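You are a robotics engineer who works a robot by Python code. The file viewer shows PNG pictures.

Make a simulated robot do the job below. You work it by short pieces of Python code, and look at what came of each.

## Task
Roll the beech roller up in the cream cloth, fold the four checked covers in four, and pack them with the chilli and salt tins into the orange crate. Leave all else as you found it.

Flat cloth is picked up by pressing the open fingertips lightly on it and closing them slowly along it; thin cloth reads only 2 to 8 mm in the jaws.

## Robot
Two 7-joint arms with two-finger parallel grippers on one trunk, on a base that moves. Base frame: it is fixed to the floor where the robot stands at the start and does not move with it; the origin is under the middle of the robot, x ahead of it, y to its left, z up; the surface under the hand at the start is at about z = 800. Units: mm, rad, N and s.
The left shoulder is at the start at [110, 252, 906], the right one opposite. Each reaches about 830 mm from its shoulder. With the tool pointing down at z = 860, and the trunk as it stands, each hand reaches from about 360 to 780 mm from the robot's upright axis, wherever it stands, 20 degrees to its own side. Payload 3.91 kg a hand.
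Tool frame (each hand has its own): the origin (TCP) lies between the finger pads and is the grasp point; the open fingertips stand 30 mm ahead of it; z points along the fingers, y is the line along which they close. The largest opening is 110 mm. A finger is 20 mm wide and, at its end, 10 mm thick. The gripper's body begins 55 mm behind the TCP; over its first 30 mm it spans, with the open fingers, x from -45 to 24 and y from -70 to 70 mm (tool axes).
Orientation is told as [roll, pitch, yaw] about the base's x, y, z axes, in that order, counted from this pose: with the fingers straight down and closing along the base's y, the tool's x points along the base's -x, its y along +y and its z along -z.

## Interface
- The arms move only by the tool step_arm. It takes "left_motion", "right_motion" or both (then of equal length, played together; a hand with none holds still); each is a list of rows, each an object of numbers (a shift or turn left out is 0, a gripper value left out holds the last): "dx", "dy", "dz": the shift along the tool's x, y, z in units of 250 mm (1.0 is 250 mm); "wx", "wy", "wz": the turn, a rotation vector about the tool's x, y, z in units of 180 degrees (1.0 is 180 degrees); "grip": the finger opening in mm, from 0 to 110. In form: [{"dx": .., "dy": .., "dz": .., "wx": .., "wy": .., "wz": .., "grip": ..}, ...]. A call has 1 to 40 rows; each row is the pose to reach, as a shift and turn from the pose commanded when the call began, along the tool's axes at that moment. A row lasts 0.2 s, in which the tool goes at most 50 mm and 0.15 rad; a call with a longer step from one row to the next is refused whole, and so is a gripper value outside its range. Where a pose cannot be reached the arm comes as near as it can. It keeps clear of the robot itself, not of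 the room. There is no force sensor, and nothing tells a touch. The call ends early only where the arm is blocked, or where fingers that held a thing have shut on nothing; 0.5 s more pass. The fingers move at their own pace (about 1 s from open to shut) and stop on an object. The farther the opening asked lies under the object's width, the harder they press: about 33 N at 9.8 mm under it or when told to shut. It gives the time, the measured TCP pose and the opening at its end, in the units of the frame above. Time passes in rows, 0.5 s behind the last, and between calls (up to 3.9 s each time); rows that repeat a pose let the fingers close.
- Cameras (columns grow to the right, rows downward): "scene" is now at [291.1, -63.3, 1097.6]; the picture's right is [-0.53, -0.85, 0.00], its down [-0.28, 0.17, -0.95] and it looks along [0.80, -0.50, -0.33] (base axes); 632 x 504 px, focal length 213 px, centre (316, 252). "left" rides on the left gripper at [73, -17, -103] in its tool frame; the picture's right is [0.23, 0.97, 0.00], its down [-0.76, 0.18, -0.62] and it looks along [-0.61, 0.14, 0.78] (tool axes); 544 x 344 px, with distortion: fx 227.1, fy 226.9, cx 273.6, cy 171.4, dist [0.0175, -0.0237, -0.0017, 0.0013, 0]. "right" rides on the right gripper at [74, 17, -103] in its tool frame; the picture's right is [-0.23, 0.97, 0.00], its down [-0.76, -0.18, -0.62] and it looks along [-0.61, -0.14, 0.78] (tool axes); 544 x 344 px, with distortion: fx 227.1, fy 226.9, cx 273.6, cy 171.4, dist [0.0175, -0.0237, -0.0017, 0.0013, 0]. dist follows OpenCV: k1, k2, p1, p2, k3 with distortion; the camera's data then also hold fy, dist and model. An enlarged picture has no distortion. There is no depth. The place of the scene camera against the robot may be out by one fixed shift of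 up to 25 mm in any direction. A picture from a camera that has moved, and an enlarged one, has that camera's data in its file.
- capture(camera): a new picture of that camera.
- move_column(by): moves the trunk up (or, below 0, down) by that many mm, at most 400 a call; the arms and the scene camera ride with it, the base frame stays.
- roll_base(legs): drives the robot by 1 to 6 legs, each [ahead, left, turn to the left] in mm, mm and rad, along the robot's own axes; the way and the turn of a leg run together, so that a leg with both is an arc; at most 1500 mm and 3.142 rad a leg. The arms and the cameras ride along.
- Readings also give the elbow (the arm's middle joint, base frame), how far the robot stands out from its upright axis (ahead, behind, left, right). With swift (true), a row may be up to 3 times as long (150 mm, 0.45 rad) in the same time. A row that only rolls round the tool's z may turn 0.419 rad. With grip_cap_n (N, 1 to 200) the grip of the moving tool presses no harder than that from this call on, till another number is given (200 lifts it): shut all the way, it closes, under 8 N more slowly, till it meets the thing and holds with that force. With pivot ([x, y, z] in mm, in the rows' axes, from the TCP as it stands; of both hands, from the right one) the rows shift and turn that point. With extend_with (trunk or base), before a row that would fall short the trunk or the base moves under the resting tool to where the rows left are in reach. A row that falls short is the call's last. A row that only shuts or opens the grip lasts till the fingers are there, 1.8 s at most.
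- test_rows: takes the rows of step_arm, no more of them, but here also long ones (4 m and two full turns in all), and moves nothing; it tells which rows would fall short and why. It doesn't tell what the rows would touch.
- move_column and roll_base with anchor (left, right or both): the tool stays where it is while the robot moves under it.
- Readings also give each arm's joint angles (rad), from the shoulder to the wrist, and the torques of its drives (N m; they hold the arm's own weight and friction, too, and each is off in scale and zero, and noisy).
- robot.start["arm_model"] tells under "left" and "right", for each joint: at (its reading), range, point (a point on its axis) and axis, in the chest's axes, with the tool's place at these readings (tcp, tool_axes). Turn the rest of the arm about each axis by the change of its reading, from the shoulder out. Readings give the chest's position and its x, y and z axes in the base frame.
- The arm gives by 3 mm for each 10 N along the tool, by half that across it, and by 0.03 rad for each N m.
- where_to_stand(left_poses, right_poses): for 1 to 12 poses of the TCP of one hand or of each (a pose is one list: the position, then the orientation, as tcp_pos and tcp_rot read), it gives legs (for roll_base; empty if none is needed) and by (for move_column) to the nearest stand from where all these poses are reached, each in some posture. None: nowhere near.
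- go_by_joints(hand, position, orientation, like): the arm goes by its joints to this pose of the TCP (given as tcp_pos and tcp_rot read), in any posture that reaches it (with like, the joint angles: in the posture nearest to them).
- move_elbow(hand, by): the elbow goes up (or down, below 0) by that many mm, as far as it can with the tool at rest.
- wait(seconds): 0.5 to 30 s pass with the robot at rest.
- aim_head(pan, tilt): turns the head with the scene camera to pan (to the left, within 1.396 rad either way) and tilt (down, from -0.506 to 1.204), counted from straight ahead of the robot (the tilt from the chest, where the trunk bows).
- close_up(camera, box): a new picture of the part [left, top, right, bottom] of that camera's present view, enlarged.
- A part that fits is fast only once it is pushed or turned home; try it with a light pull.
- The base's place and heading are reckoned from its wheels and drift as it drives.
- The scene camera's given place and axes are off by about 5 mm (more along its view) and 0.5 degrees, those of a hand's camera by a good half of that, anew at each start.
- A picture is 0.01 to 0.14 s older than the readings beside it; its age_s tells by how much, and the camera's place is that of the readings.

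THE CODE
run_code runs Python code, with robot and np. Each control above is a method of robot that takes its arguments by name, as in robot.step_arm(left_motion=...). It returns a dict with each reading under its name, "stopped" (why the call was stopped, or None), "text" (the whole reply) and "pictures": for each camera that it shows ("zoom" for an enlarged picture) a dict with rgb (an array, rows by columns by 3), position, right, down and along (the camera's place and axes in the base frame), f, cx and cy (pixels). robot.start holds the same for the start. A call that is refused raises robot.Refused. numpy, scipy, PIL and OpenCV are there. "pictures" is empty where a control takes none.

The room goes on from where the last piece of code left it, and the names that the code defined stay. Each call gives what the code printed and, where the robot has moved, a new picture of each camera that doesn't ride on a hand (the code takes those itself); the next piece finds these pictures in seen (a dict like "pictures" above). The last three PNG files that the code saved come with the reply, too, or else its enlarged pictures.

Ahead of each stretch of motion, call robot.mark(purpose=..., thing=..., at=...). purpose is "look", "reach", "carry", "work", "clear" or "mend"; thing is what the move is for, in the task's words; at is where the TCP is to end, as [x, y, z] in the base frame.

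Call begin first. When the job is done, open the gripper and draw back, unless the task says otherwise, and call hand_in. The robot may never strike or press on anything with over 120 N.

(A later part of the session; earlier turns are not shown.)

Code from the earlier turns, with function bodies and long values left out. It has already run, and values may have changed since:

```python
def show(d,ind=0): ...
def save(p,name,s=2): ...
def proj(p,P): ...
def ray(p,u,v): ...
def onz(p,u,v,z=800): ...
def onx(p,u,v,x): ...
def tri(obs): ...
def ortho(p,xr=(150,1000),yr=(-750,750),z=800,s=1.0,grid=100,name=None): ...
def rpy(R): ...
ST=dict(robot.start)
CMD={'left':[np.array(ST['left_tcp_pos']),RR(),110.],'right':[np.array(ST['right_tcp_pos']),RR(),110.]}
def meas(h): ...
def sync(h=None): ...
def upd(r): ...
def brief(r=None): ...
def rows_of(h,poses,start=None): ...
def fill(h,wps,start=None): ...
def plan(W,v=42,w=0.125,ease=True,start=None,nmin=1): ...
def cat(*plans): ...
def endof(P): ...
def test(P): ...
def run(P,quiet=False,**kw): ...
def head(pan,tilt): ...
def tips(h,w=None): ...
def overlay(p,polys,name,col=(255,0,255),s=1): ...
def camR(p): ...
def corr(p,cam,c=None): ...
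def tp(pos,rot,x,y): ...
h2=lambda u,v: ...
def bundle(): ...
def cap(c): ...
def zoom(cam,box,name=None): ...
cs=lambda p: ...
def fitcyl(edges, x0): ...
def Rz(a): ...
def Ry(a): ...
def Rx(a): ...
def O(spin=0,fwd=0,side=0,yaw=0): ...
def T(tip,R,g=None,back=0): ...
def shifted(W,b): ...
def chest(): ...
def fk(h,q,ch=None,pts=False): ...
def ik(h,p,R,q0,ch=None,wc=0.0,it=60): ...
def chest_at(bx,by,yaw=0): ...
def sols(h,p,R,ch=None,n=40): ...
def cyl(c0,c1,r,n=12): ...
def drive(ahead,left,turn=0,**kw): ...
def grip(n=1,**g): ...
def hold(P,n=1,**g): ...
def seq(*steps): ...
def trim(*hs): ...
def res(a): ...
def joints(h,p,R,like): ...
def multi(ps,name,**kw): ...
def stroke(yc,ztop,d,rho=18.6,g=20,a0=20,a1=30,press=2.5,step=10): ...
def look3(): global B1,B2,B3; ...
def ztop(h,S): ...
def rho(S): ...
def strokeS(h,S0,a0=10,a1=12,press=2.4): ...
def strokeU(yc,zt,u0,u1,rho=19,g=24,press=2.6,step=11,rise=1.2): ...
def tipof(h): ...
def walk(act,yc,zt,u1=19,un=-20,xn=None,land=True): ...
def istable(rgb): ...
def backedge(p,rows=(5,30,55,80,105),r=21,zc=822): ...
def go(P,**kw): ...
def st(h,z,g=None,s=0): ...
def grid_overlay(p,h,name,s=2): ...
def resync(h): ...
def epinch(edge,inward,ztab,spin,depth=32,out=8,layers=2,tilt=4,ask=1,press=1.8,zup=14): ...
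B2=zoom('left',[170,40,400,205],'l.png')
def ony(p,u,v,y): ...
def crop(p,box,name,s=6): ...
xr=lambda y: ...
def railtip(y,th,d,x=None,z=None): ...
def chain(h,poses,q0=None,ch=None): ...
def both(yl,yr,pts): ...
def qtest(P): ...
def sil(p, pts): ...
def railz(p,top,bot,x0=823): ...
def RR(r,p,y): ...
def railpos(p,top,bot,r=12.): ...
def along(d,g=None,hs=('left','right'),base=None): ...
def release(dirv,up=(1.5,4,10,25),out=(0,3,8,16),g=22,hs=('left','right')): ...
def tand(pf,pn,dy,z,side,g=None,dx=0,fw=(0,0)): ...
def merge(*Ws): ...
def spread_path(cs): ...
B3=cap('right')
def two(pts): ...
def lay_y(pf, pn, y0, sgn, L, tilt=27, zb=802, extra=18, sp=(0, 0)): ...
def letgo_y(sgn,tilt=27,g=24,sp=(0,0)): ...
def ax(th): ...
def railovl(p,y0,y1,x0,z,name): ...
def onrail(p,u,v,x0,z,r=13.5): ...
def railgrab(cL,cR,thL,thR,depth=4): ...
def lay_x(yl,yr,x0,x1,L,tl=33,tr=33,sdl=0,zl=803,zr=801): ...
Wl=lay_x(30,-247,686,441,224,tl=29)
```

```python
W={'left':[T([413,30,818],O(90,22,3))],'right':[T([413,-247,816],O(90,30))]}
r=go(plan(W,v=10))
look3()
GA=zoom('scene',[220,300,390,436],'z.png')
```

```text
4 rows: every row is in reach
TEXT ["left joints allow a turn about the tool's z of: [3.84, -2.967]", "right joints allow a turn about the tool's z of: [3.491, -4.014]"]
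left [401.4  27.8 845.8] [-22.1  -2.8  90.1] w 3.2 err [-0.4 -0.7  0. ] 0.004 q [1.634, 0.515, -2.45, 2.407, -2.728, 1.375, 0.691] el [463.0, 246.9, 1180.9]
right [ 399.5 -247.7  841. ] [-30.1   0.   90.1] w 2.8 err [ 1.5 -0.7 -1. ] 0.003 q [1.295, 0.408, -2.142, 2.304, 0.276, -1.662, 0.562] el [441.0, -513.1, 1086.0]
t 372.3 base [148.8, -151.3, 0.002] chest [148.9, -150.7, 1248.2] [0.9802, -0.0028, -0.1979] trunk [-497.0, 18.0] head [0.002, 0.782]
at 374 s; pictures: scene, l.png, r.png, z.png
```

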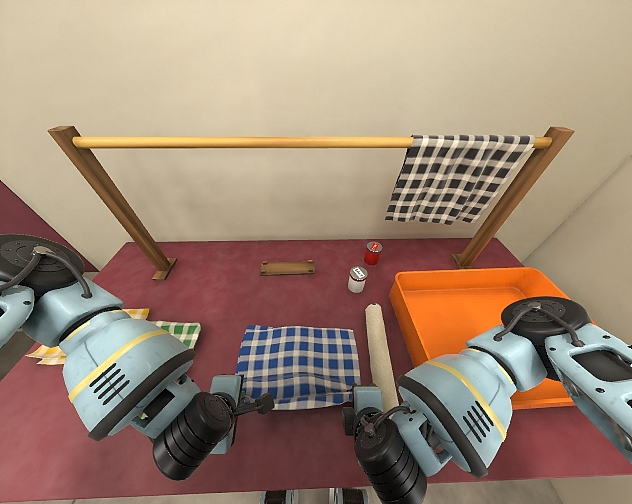

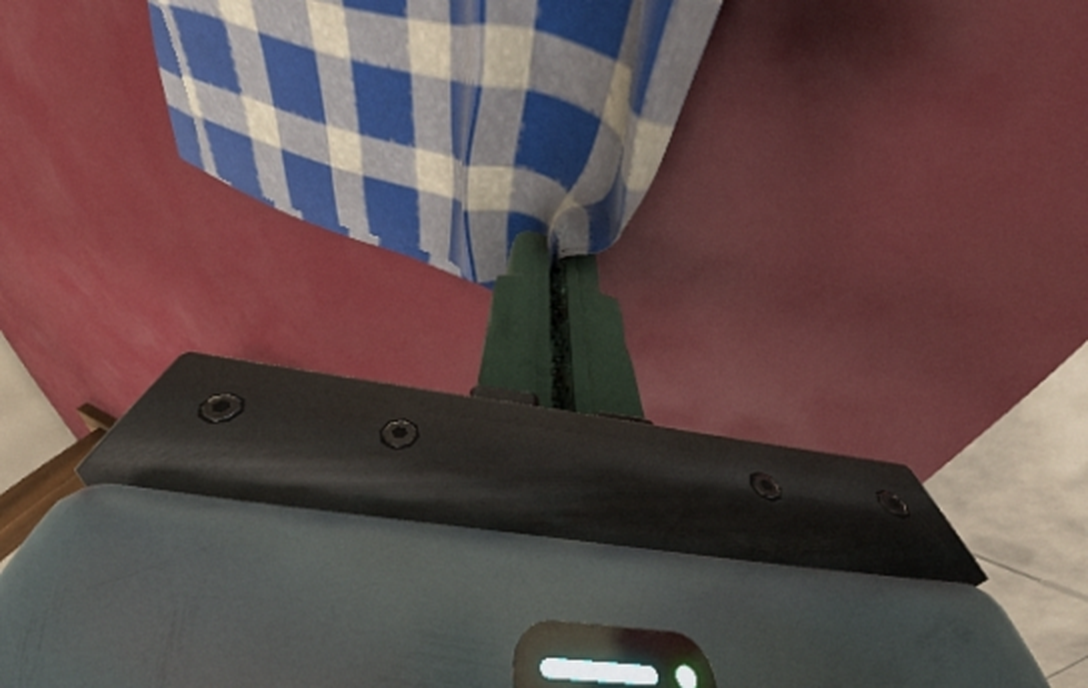

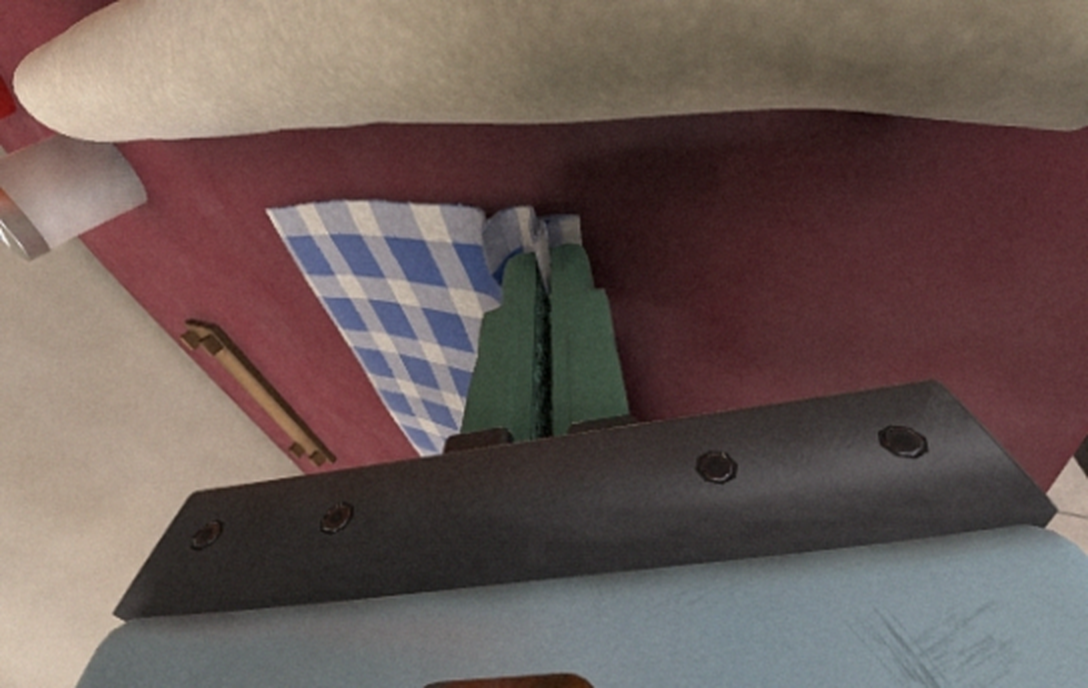

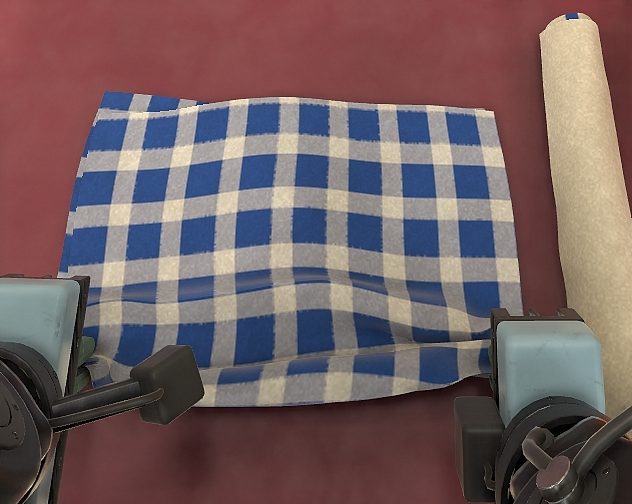

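```python
P1={h:[(CMD[h][0]+np.array([-o,0,u]),CMD[h][1],24.) for o,u in zip((0,4,10,18),(1.5,3,8,24))] for h in ('left','right')}
W={'left':[T([410,25,885],O(82,14),45),T([510,40,935],O(50,3),76)],
   'right':[T([395,-255,885],O(82,18),45),T([425,-290,935],O(50,0),76)]}
robot.mark(purpose='reach',thing='blue checked cover',at=[600,-110,834])
r=go(cat(P1,plan(W,start=endof(P1),v=35)),grip_cap_n=200)
look3()
GA=zoom('scene',[220,300,390,436],'z.png')
ortho(GA,xr=(350,680),yr=(-320,90),z=806,s=2.2,grid=50,name='o.png');
```

```text
13 rows: left hand would fall short: row 5, 6, 7, 8 (row 5: joint 4 at its end (1 is at the shoulder); short by 8.0 mm and 0.017 rad; another posture of the arm reaches the last pose; with extend_with the robot looks for a place from which the rows are in reach)
Traceback (most recent call last):
  File "code171", line 5, in <module>
    r=go(cat(P1,plan(W,start=endof(P1),v=35)),grip_cap_n=200)
  File "code71", line 4, in go
    if r is None or 'short' in r['text']: raise RuntimeError('test failed, nothing moved')
                                          ^^^^^^^^^^^^^^^^^^^^^^^^^^^^^^^^^^^^^^^^^^^^^^^^
RuntimeError: test failed, nothing moved
at 374 s; pictures: scene
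```

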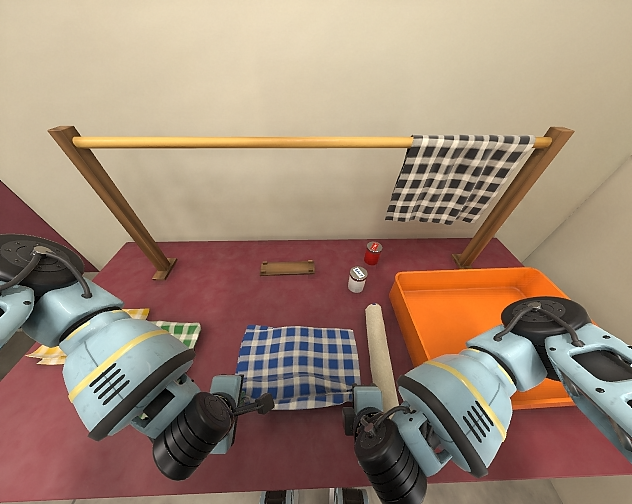

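```python
tl,tr=tipof('left'),tipof('right')
P1={'left':[T(tl+np.array([-o,0,u]),O(90,f,3),24.) for o,u,f in zip((0,4,10,17),(1.5,3,8,24),(22,20,16,10))],
    'right':[T(tr+np.array([-o,0,u]),O(90,f),24.) for o,u,f in zip((0,4,10,17),(1.5,3,8,24),(30,28,24,18))]}
W={'left':[T([420,25,885],O(82,2),45),T([510,40,935],O(50,0),76)],
   'right':[T([405,-255,885],O(82,6),45),T([430,-290,935],O(50,0),76)]}
r=go(cat(P1,plan(W,start=endof(P1),v=35)),grip_cap_n=200)
look3()
GA=zoom('scene',[220,300,390,436],'z.png')
ortho(GA,xr=(350,680),yr=(-320,90),z=806,s=2.2,grid=50,name='o.png');
```

```text
12 rows: every row is in reach
TEXT ["left joints allow a turn about the tool's z of: [2.094, -3.84]", "right joints allow a turn about the tool's z of: [2.443, -3.84]"]
left [510.3  39.7 964.8] [ 0.   0.3 50. ] w 76.0 err [ 0.3 -0.3 -0.2] 0.005 q [1.96, 0.761, -2.094, 2.149, -1.67, 1.164, -0.894] el [427.1, 311.1, 1278.1]
right [ 431.2 -291.3  963.9] [-0.2  0.1 50.1] w 76.0 err [ 1.2 -1.3 -1.1] 0.004 q [1.477, 0.716, -1.611, 2.361, 1.248, -1.569, 0.775] el [426.1, -599.0, 1165.1]
t 380.8 base [148.8, -151.3, 0.002] chest [149.1, -150.6, 1248.0] [0.9801, -0.0028, -0.1986] trunk [-497.0, 18.0] head [0.002, 0.782]
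at 381 s; pictures: scene, r.png, z.png, o.png
```

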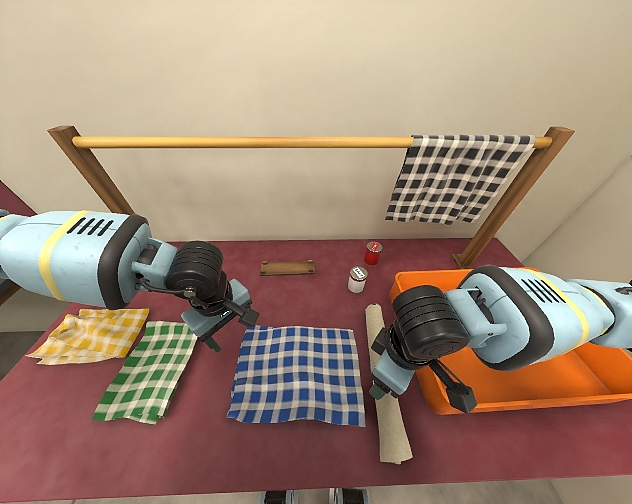

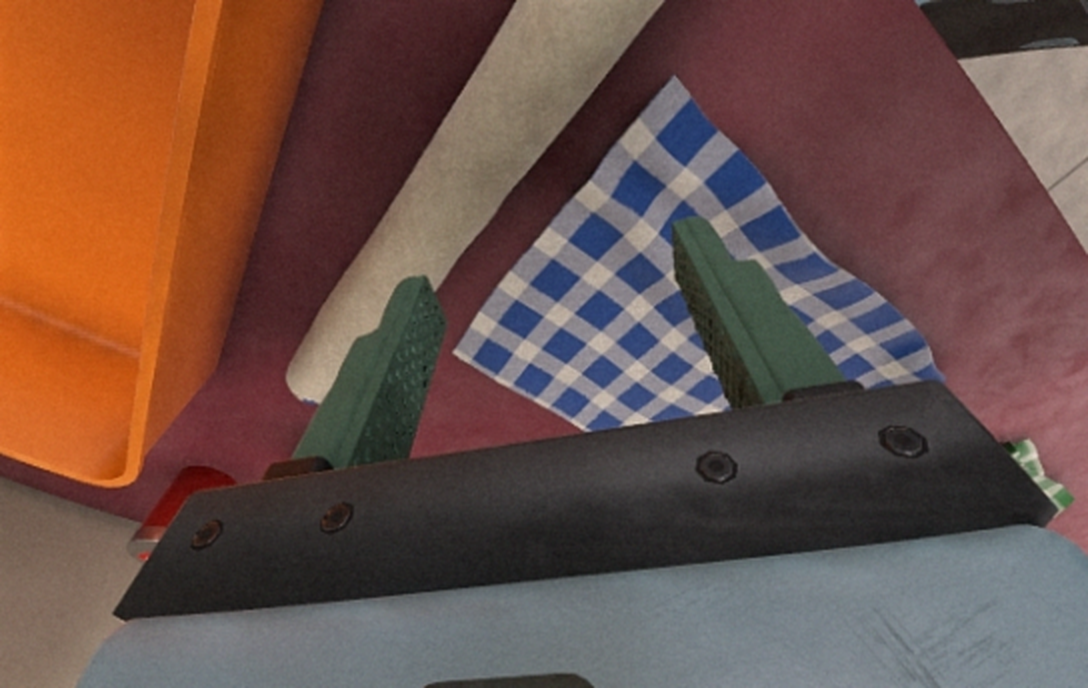

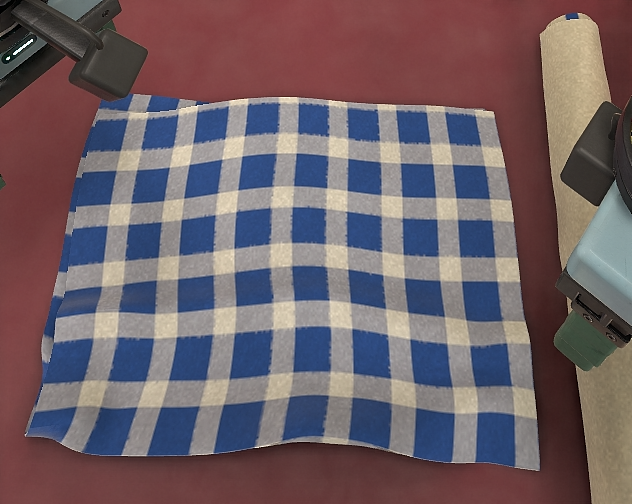

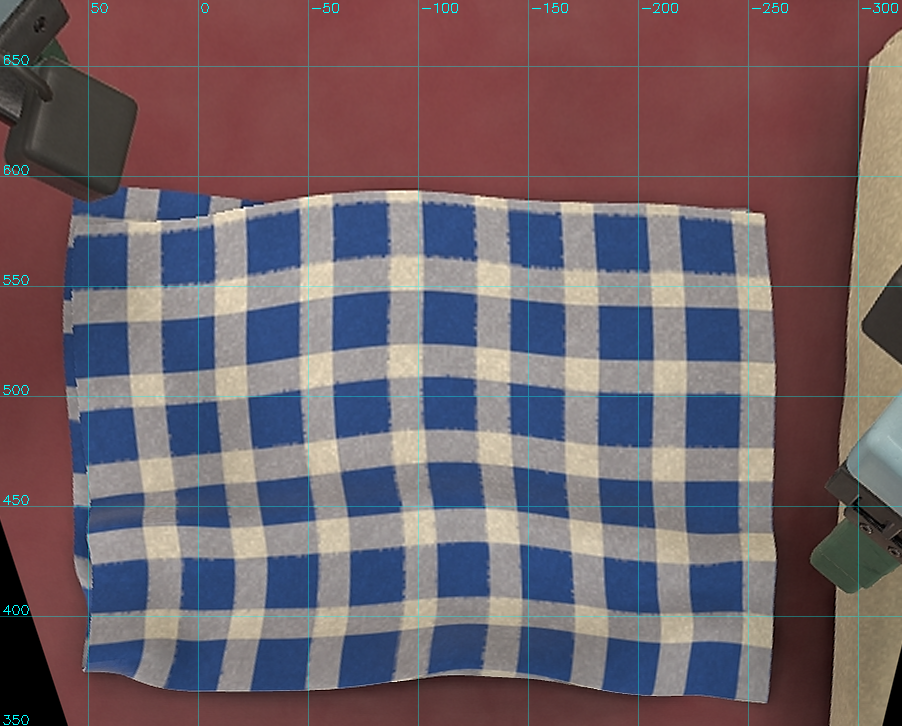

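```python
r=drive(-55,0,0)
pf,pn=(569,-102),(389,-107)
Wa={'left':[T([550,-55,885],O(15),76),T([*pf,826],O(0),76)],'right':[T([383,-160,885],O(15),76),T([*pn,826],O(0),76)]}
pf2,pn2=(569,-104),(389,-104)
Wb=merge(tand(pf,pn,0,804,0),tand(pf,pn,-10,900,0),tand(pf2,pn2,-90,958,-6),lay_y((569,0),(389,0),-278,1,124))
print(qtest(seq((Wa,dict(v=80,w=0.3)),(Wb,dict(v=80,w=0.3)))))
r=go(plan(Wa,v=[35,25]))
look3()
def pinchovl(pf,pn,w=38):
    for p,n in ((B2,'l.png'),(B3,'r.png')):
        overlay(p,[[[pf[0],pf[1]-w,807],[pf[0],pf[1]+w,807]],[[pf[0]-10,pf[1],807],[pf[0]+10,pf[1],807]],[[pn[0],pn[1]-w,806],[pn[0],pn[1]+w,806]],[[pn[0]-10,pn[1],806],[pn[0]+10,pn[1],806]]],n,s=2)
pinchovl(pf,pn)
```

```text
left [455.5  39.7 964.4] [ 0.   0.2 50. ] w 76.0 err [-0.1 -0.1 -0.6] 0.004 q [1.96, 0.761, -2.094, 2.15, -1.672, 1.164, -0.89] el [372.0, 311.0, 1278.1]
right [ 375.9 -291.1  963.6] [-0.2  0.1 50.2] w 76.0 err [ 0.6 -1.  -1.4] 0.006 q [1.478, 0.714, -1.611, 2.363, 1.248, -1.571, 0.775] el [370.9, -599.1, 1165.2]
t 382.3 base [94.2, -151.9, -0.003] chest [94.5, -150.5, 1248.1] [0.9799, -0.0035, -0.1995] trunk [-497.0, 18.0] head [0.002, 0.782]
every row is in reach
10 rows: every row is in reach
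TEXT ["left joints allow a turn about the tool's z of: [1.047, -4.887]", "right joints allow a turn about the tool's z of: [1.92, -4.887]"]
left [ 567.8 -102.   856.1] [-0.4  0.3  0. ] w 76.0 err [-1.2  0.   0.1] 0.009 q [1.646, 0.204, -2.016, 1.361, -1.593, 1.082, -1.948] el [441.0, 140.9, 1190.1]
right [ 388.4 -107.7  854.6] [-0.5  0.1  0.3] w 76.0 err [-0.6 -0.7 -1.4] 0.011 q [1.204, 0.122, -1.63, 1.772, 0.995, -1.573, 1.662] el [392.8, -414.1, 1063.0]
t 384.8 base [93.9, -151.9, -0.003] chest [93.6, -150.5, 1247.7] [0.9799, -0.0035, -0.1995] trunk [-497.0, 18.0] head [0.002, 0.782]
at 385 s; pictures: scene, l.png, r.png
```

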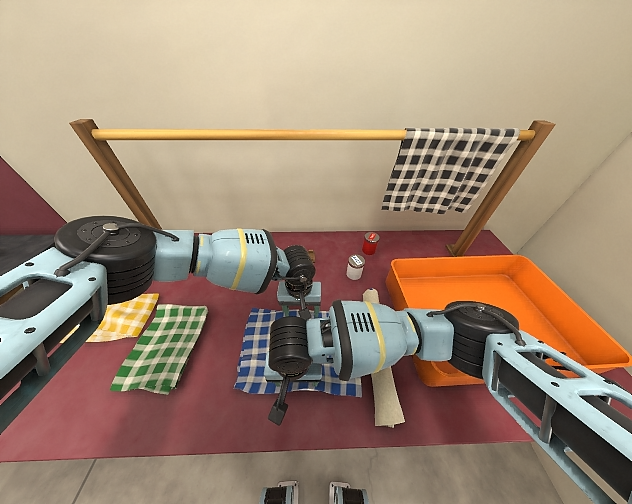

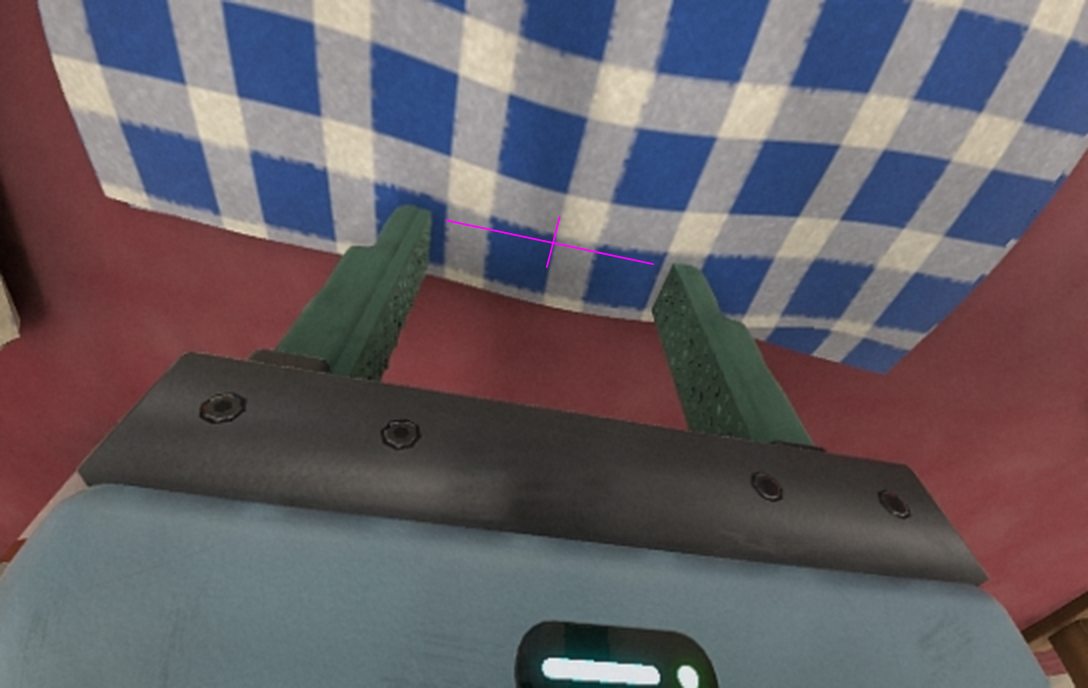

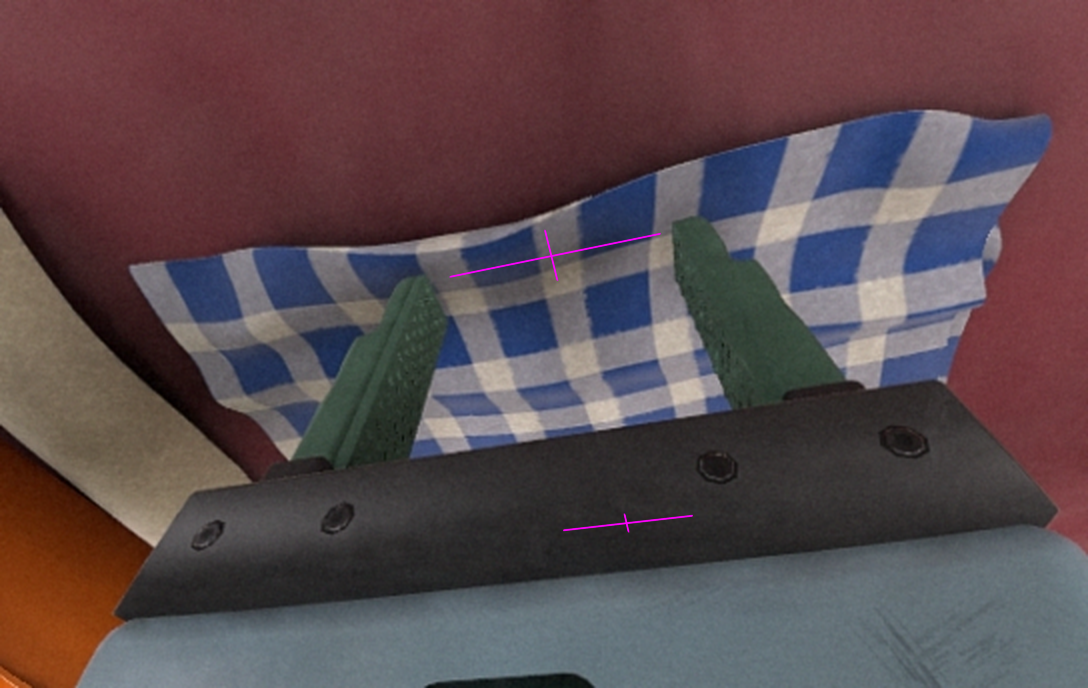

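```python
def pinch2(pf,pn,zl=804,zr=800,g=76,want=2.7,sp=(0,0)):
    trim('left','right')
    W={'left':[T([*pf,zl+5],O(sp[0]),g),T([*pf,zl],O(sp[0]),g)],'right':[T([*pn,zr+6],O(sp[1]),g),T([*pn,zr],O(sp[1]),g)]}
    go(plan(W,v=[12,4]),quiet=True)
    err={h:meas(h)[0][2]-CMD[h][0][2] for h in W}; print('press',err)
    adj={h:float(np.clip(err[h]-want,-3,3)) for h in W}
    gs=[g*0.8,g*0.6,g*0.4,14,1,1]; zs=[0,-0.3,-0.3,0,0.4,1.0]
    if max(abs(a) for a in adj.values())>1.2: gs=[g]+gs; zs=[0]+zs
    P={h:[(CMD[h][0]+np.array([0,0,z+adj[h]]),CMD[h][1],float(x)) for x,z in zip(gs,zs)] for h in W}
    run(P)
pf,pn=(569,-102),(388,-109)
pinch2(pf,pn)
robot.mark(purpose='work',thing='blue checked cover',at=[569,-140,850])
W={'left':[T([*pf,815],O(0)),T([pf[0],pf[1]-1,848],O(0))],'right':[T([*pn,812],O(0)),T([pn[0],pn[1]+1,845],O(0))]}
r=go(plan(W,v=[8,14]))
look3()
```

```text
5 rows: every row is in reach
press {'left': np.float64(3.0000000000001137), 'right': np.float64(2.200000000000159)}
TEXT ["left joints allow a turn about the tool's z of: [1.047, -4.887]", "right joints allow a turn about the tool's z of: [1.92, -4.887]"]
left [ 569.9 -102.6  837. ] [0.  0.2 0.3] w 4.0 err [ 0.9 -0.6  1.7] 0.006 q [1.62, 0.173, -2.047, 1.302, -1.587, 1.051, -1.963] el [440.0, 131.0, 1179.9]
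right [ 387.9 -109.1  832.1] [-0.2 -0.2  0.3] w 3.6 err [-0.1 -0.1  1.6] 0.008 q [1.18, 0.126, -1.663, 1.735, 0.96, -1.52, 1.646] el [388.0, -416.1, 1056.0]
t 391.1 base [93.9, -151.9, -0.003] chest [92.8, -150.8, 1248.1] [0.9801, -0.0035, -0.1984] trunk [-497.0, 18.0] head [0.002, 0.782]
5 rows: every row is in reach
TEXT ["left joints allow a turn about the tool's z of: [1.047, -4.887]", "right joints allow a turn about the tool's z of: [1.745, -4.887]"]
left [ 569.7 -103.3  878.4] [-0.1  0.4  0.3] w 3.8 err [ 0.7 -0.3  0.4] 0.009 q [1.695, 0.208, -2.014, 1.389, -1.557, 1.107, -1.939] el [443.0, 142.0, 1205.9]
right [ 387.6 -108.7  875.4] [-0.1 -0.2  0.3] w 3.6 err [-0.4 -0.7  0.4] 0.007 q [1.227, 0.129, -1.604, 1.82, 1.018, -1.607, 1.681] el [396.9, -416.8, 1070.1]
t 392.6 base [93.9, -151.9, -0.003] chest [93.4, -150.6, 1248.0] [0.98, -0.0035, -0.199] trunk [-497.0, 18.0] head [0.002, 0.782]
at 393 s; pictures: scene, l.png, r.png
```

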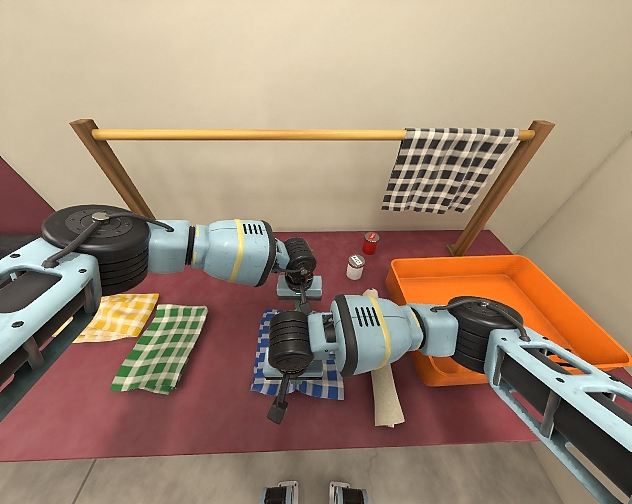

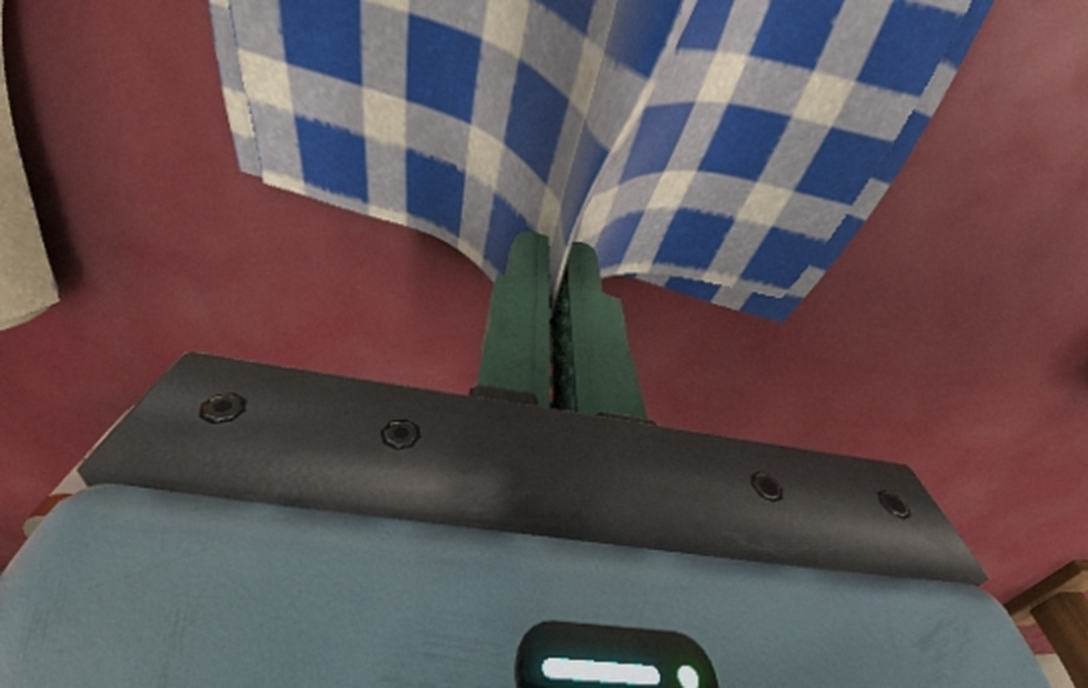

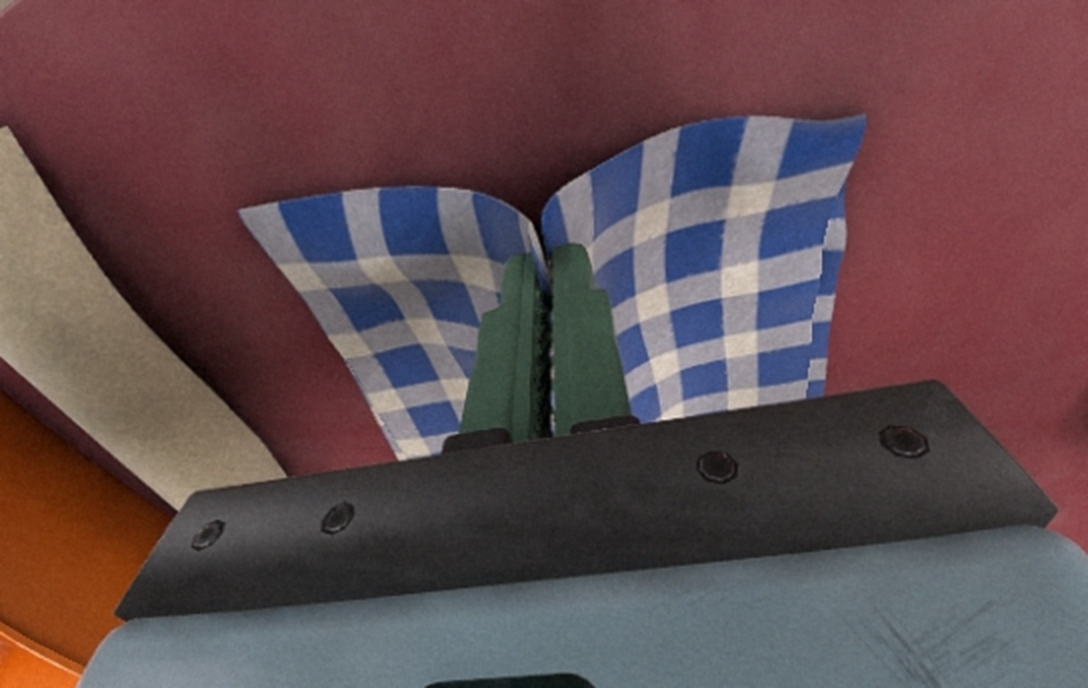

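```python
pf2,pn2=(569.5,-105),(388,-105)
W=merge(tand(pf2,pn2,-2,900,0),tand(pf2,pn2,-24,950,-2))
r=go(plan(W,v=[18,18]))
if min(ST['left_gripper_width'],ST['right_gripper_width'])>3.1:
    Wl=merge(tand(pf2,pn2,-115,958,-6),lay_y((569.5,0),(388,0),-276,1,124,tilt=30))
    robot.mark(purpose='work',thing='blue checked cover',at=[569,-131,843])
    r=go(plan(Wl,v=[28,22,16,18,20,16]))
look3()
```

```text
8 rows: every row is in reach
TEXT ["left joints allow a turn about the tool's z of: [1.047, -5.236]", "right joints allow a turn about the tool's z of: [1.222, -4.712]"]
left [ 569.8 -127.7  982.3] [-1.9  0.1  0.4] w 3.8 err [0.3 0.3 0.3] 0.008 q [1.85, 0.223, -1.901, 1.484, -1.449, 1.237, -1.906] el [444.1, 146.1, 1261.0]
right [ 388.  -128.8  978.4] [-2.1  0.   0.3] w 3.6 err [ 0.  -0.8 -0.1] 0.005 q [1.431, 0.155, -1.51, 1.983, 1.274, -1.745, 1.787] el [427.1, -426.1, 1134.9]
t 394.7 base [94.0, -151.9, -0.003] chest [93.4, -150.7, 1248.1] [0.9801, -0.0035, -0.1986] trunk [-497.0, 18.0] head [0.002, 0.782]
19 rows: every row is in reach
TEXT ["left joints allow a turn about the tool's z of: [0.698, -5.934]", "right joints allow a turn about the tool's z of: [1.396, -4.712]"]
left [ 569.7 -132.4  844.4] [-30.1   0.1  -0.1] w 3.8 err [ 0.2 -1.4  0.4] 0.003 q [1.436, 0.384, -1.798, 1.379, -1.468, 0.737, -2.272] el [414.0, 198.0, 1133.0]
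right [ 387.9 -131.5  840.4] [-30.    0.1   0. ] w 3.6 err [-0.1 -0.5 -0.1] 0.001 q [1.421, -0.169, -1.976, 1.457, 1.339, -1.726, 1.742] el [412.0, -320.8, 1122.1]
t 399.7 base [93.9, -151.9, -0.003] chest [93.1, -150.7, 1248.3] [0.9803, -0.0035, -0.1976] trunk [-497.0, 18.0] head [0.002, 0.782]
at 400 s; pictures: scene, l.png, r.png
```

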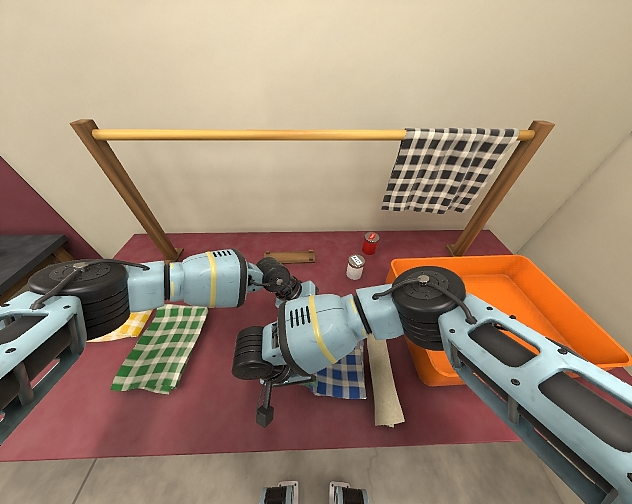

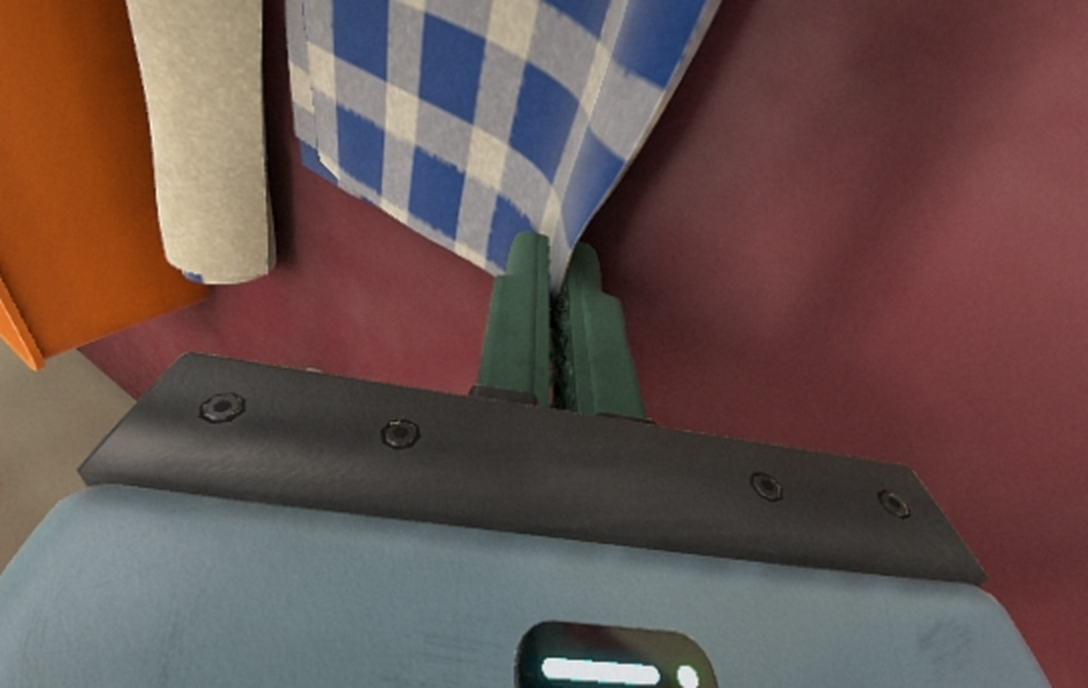

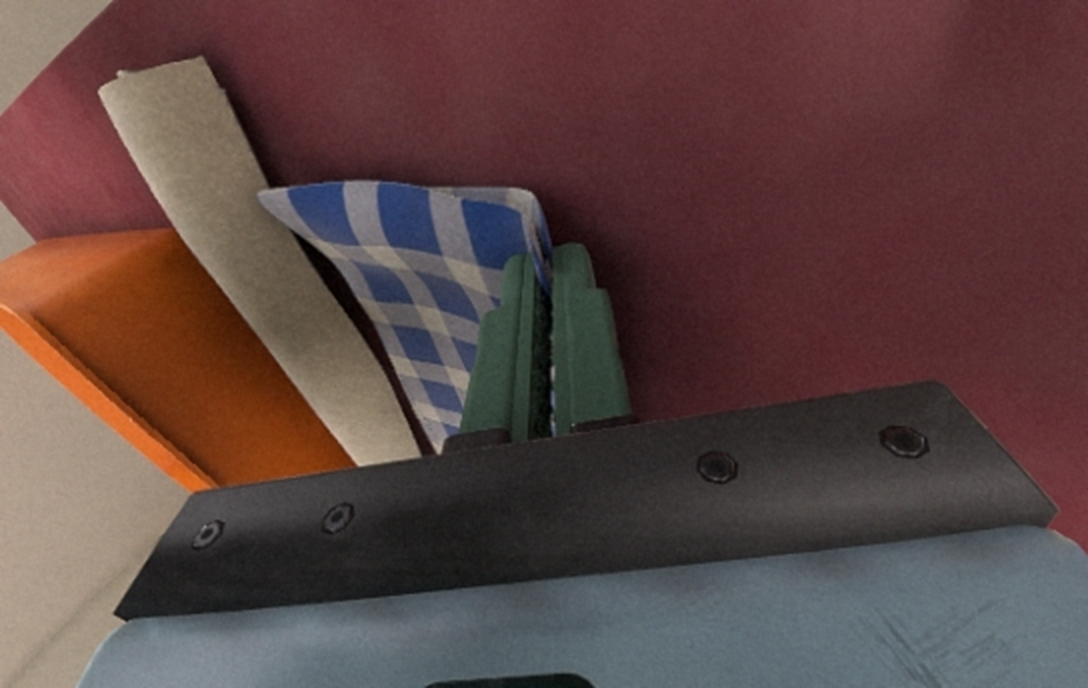

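```python
P1=letgo_y(1,tilt=30)
W={'left':[T([570,-60,925],O(30,5),45),T([600,-15,1080],O(75,32),50)],
   'right':[T([410,-160,920],O(30,5),45),T([560,-290,1080],O(75,32),50)]}
P=cat(P1,plan(W,start=endof(P1),v=40))
robot.mark(purpose='clear',thing='blue checked cover',at=[585,-15,1105])
r=go(P)
B1=cap('scene')
GA=zoom('scene',[265,285,405,410],'z.png')
ortho(GA,xr=(330,680),yr=(-380,-40),z=810,s=2.2,grid=50,name='o.png')
GB=zoom('scene',[375,110,545,230],'z2.png')
```

```text
19 rows: every row is in reach
TEXT ["left joints allow a turn about the tool's z of: [2.793, -3.491]", "right joints allow a turn about the tool's z of: [3.142, -3.491]"]
left [ 584.5  -15.5 1105.2] [-31.1  -7.5  77.2] w 50.8 err [ 0.4 -0.5 -0.2] 0.007 q [2.101, 0.627, -1.887, 2.032, -1.95, 1.26, -0.332] el [387.9, 271.9, 1327.9]
right [ 544.  -289.  1106.8] [-31.2  -7.5  77.6] w 50.4 err [-0.1  1.   1.4] 0.009 q [2.082, 0.663, -1.836, 2.175, 1.164, -1.349, 0.264] el [380.1, -586.1, 1322.0]
t 404.3 base [94.0, -151.9, -0.003] chest [93.4, -150.4, 1248.1] [0.98, -0.0035, -0.1987] trunk [-497.0, 18.0] head [0.002, 0.782]
at 404 s; pictures: scene, z.png, o.png, z2.png
```

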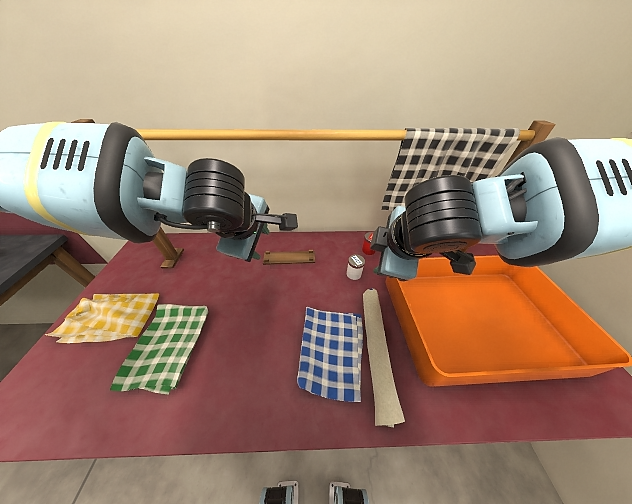

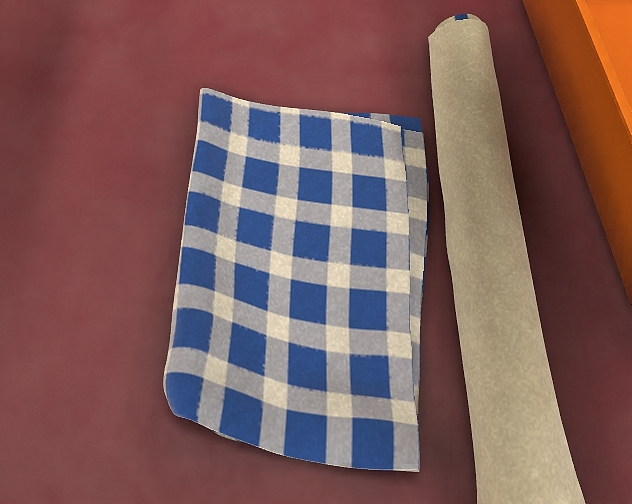

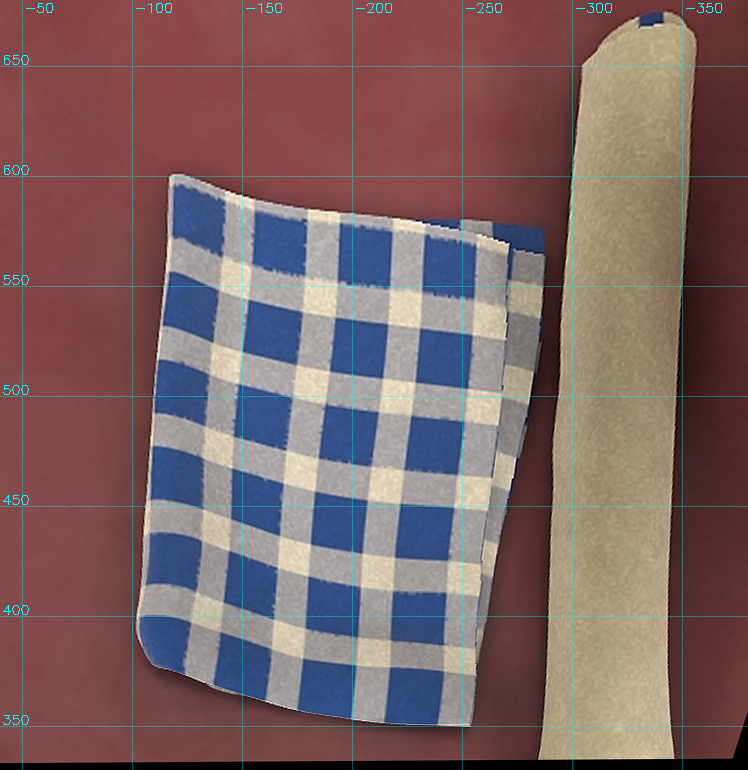

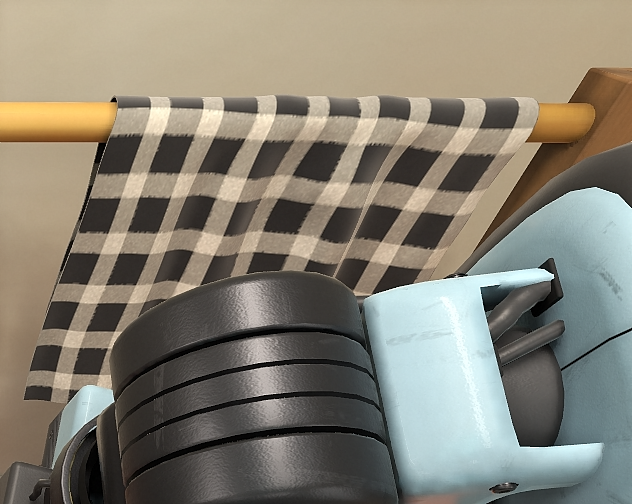

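```python
robot.mark(purpose='reach',thing='black checked cover',at=[810,-378,1265])
r=drive(16,-340,0.003)
B1=cap('scene')
GA=zoom('scene',[235,105,425,257],'z.png')
print(ST['robot x, y, heading'])
```

```text
left [ 602.4 -345.2 1105.1] [-31.1  -7.5  77.5] w 50.8 err [ 0.8  0.4 -0.3] 0.007 q [2.101, 0.628, -1.887, 2.032, -1.95, 1.26, -0.335] el [404.0, -59.1, 1327.8]
right [ 563.6 -619.6 1106.7] [-31.2  -7.5  77.8] w 50.4 err [0.3 1.2 1.3] 0.008 q [2.08, 0.663, -1.836, 2.175, 1.164, -1.351, 0.264] el [402.1, -917.9, 1322.1]
t 407.9 base [112.0, -483.6, 0.001] chest [111.7, -484.0, 1248.1] [0.9801, 0.0025, -0.1984] trunk [-497.0, 18.0] head [0.002, 0.782]
[112.0, -483.6, 0.001]
at 408 s; pictures: scene, z.png
```

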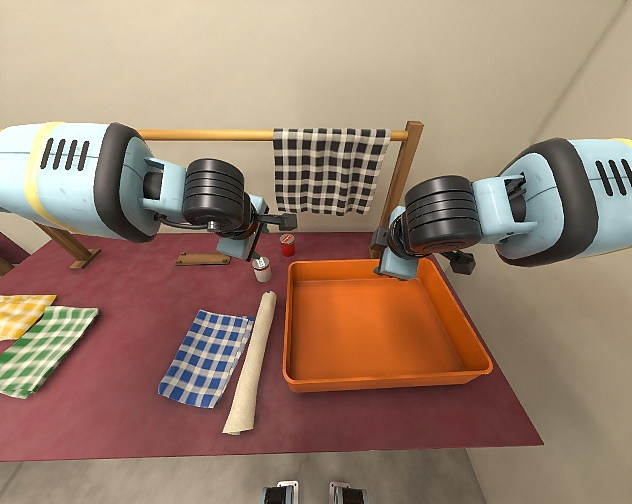

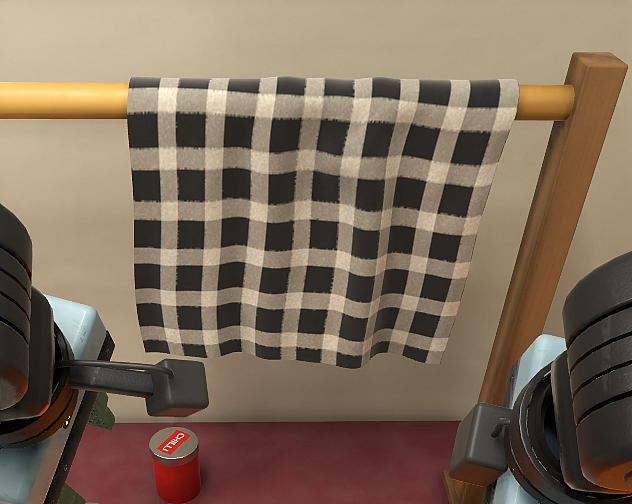

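```python
print(railz(GA,[(20,83),(110,83)],[(20,119),(110,119)],822),railz(GA,[(530,85),(560,85)],[(530,120),(560,120)],822))
for nm,uv in dict(L=(128,100),R=(518,100),midL=(143,88),midR=(485,107),bandL=(143,112),bandR=(481,131)).items():
    q=onrail(GA,*uv,822,1244.5,14); c=np.array([822-0.022*q[1],1244.5])
    print(nm,q.round(1),round(np.degrees(np.arctan2(c[0]-q[0],q[2]-c[1]))))
for nm,(u,v) in dict(BL=(145,352),BR=(441,363)).items(): print(nm,onx(GA,u,v,820).round(0))
print('chilli',onz(GA,174,443,878).round(0),'salt',onz(B1,260,262,878).round(0))
print('crate',[onz(B1,u,v,900).round(0).tolist() for u,v in [(289,263),(283,378),(493,370),(430,258)]])
```

```text
{'z': np.float64(1246.8), 'r': np.float64(11.69), 'D': 597, 'ang': np.float64(-15.8)} {'z': np.float64(1247.8), 'r': np.float64(11.45), 'D': 597, 'ang': np.float64(-15.7)}
L [ 817.9 -369.9 1251.3] 61
R [ 825.  -653.6 1252.6] 54
midL [ 824.9 -380.5 1257.4] 23
midR [ 822.4 -630.  1248.4] 74
bandL [ 816.4 -380.1 1243.9] 92
bandR [ 831.1 -633.  1229.3] 162
BL [ 820. -357. 1035.]
BR [ 820. -637. 1027.]
chilli [ 871. -365.  878.] salt [ 748. -286.  878.]
crate [[725.0, -389.0, 900.0], [393.0, -410.0, 900.0], [415.0, -869.0, 900.0], [756.0, -858.0, 900.0]]
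at 408 s; pictures: none, as the robot has not moved
```

```python
thL,thR=38,64
yL,yR=-384,-640
cL=np.array([823-0.022*yL,yL,1246.]); cR=np.array([824-0.022*yR,yR,1242.5])
W={'left':[T([720,-370,1225],O(85,36),50),T(cL-55*ax(thL),O(90,thL),48)],
   'right':[T([705,-632,1195],O(85,48),50),T(cR-55*ax(thR),O(90,thR),48)]}
P=plan(W,v=[38,26])
W2={'left':[T(cL+4*ax(thL),O(90,thL),44)],'right':[T(cR+4*ax(thR),O(90,thR),44)]}
t=qtest(seq((W,dict(v=80,w=.3)),(W2,dict(v=80,w=.3)))); print(t)
if 'short' not in t:
    r=go(P)
    look3()
    railovl(B2,-420,-260,823,1246,'l.png'); railovl(B3,-700,-560,824,1242.5,'r.png')
```

```text
every row is in reach
10 rows: every row is in reach
TEXT ["left joints allow a turn about the tool's z of: [2.094, -3.84]", "right joints allow a turn about the tool's z of: [4.538, -3.142]"]
left [ 779.8 -383.7 1312.4] [-37.9   0.2  90.1] w 47.8 err [ 0.7  0.3 -0.6] 0.004 q [2.21, 0.201, -1.686, 0.963, -1.658, 1.316, -0.782] el [432.0, -195.0, 1383.0]
right [ 762.3 -637.1 1280.9] [-63.9   0.4  90.3] w 47.6 err [0.6 2.9 1.1] 0.009 q [2.196, 0.55, -1.813, 1.618, 0.871, -1.068, -0.246] el [407.1, -885.1, 1361.9]
t 410.5 base [112.0, -483.9, 0.001] chest [111.5, -484.7, 1248.5] [0.9805, 0.0026, -0.1967] trunk [-497.0, 18.0] head [0.002, 0.782]
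at 411 s; pictures: scene, l.png, r.png
```

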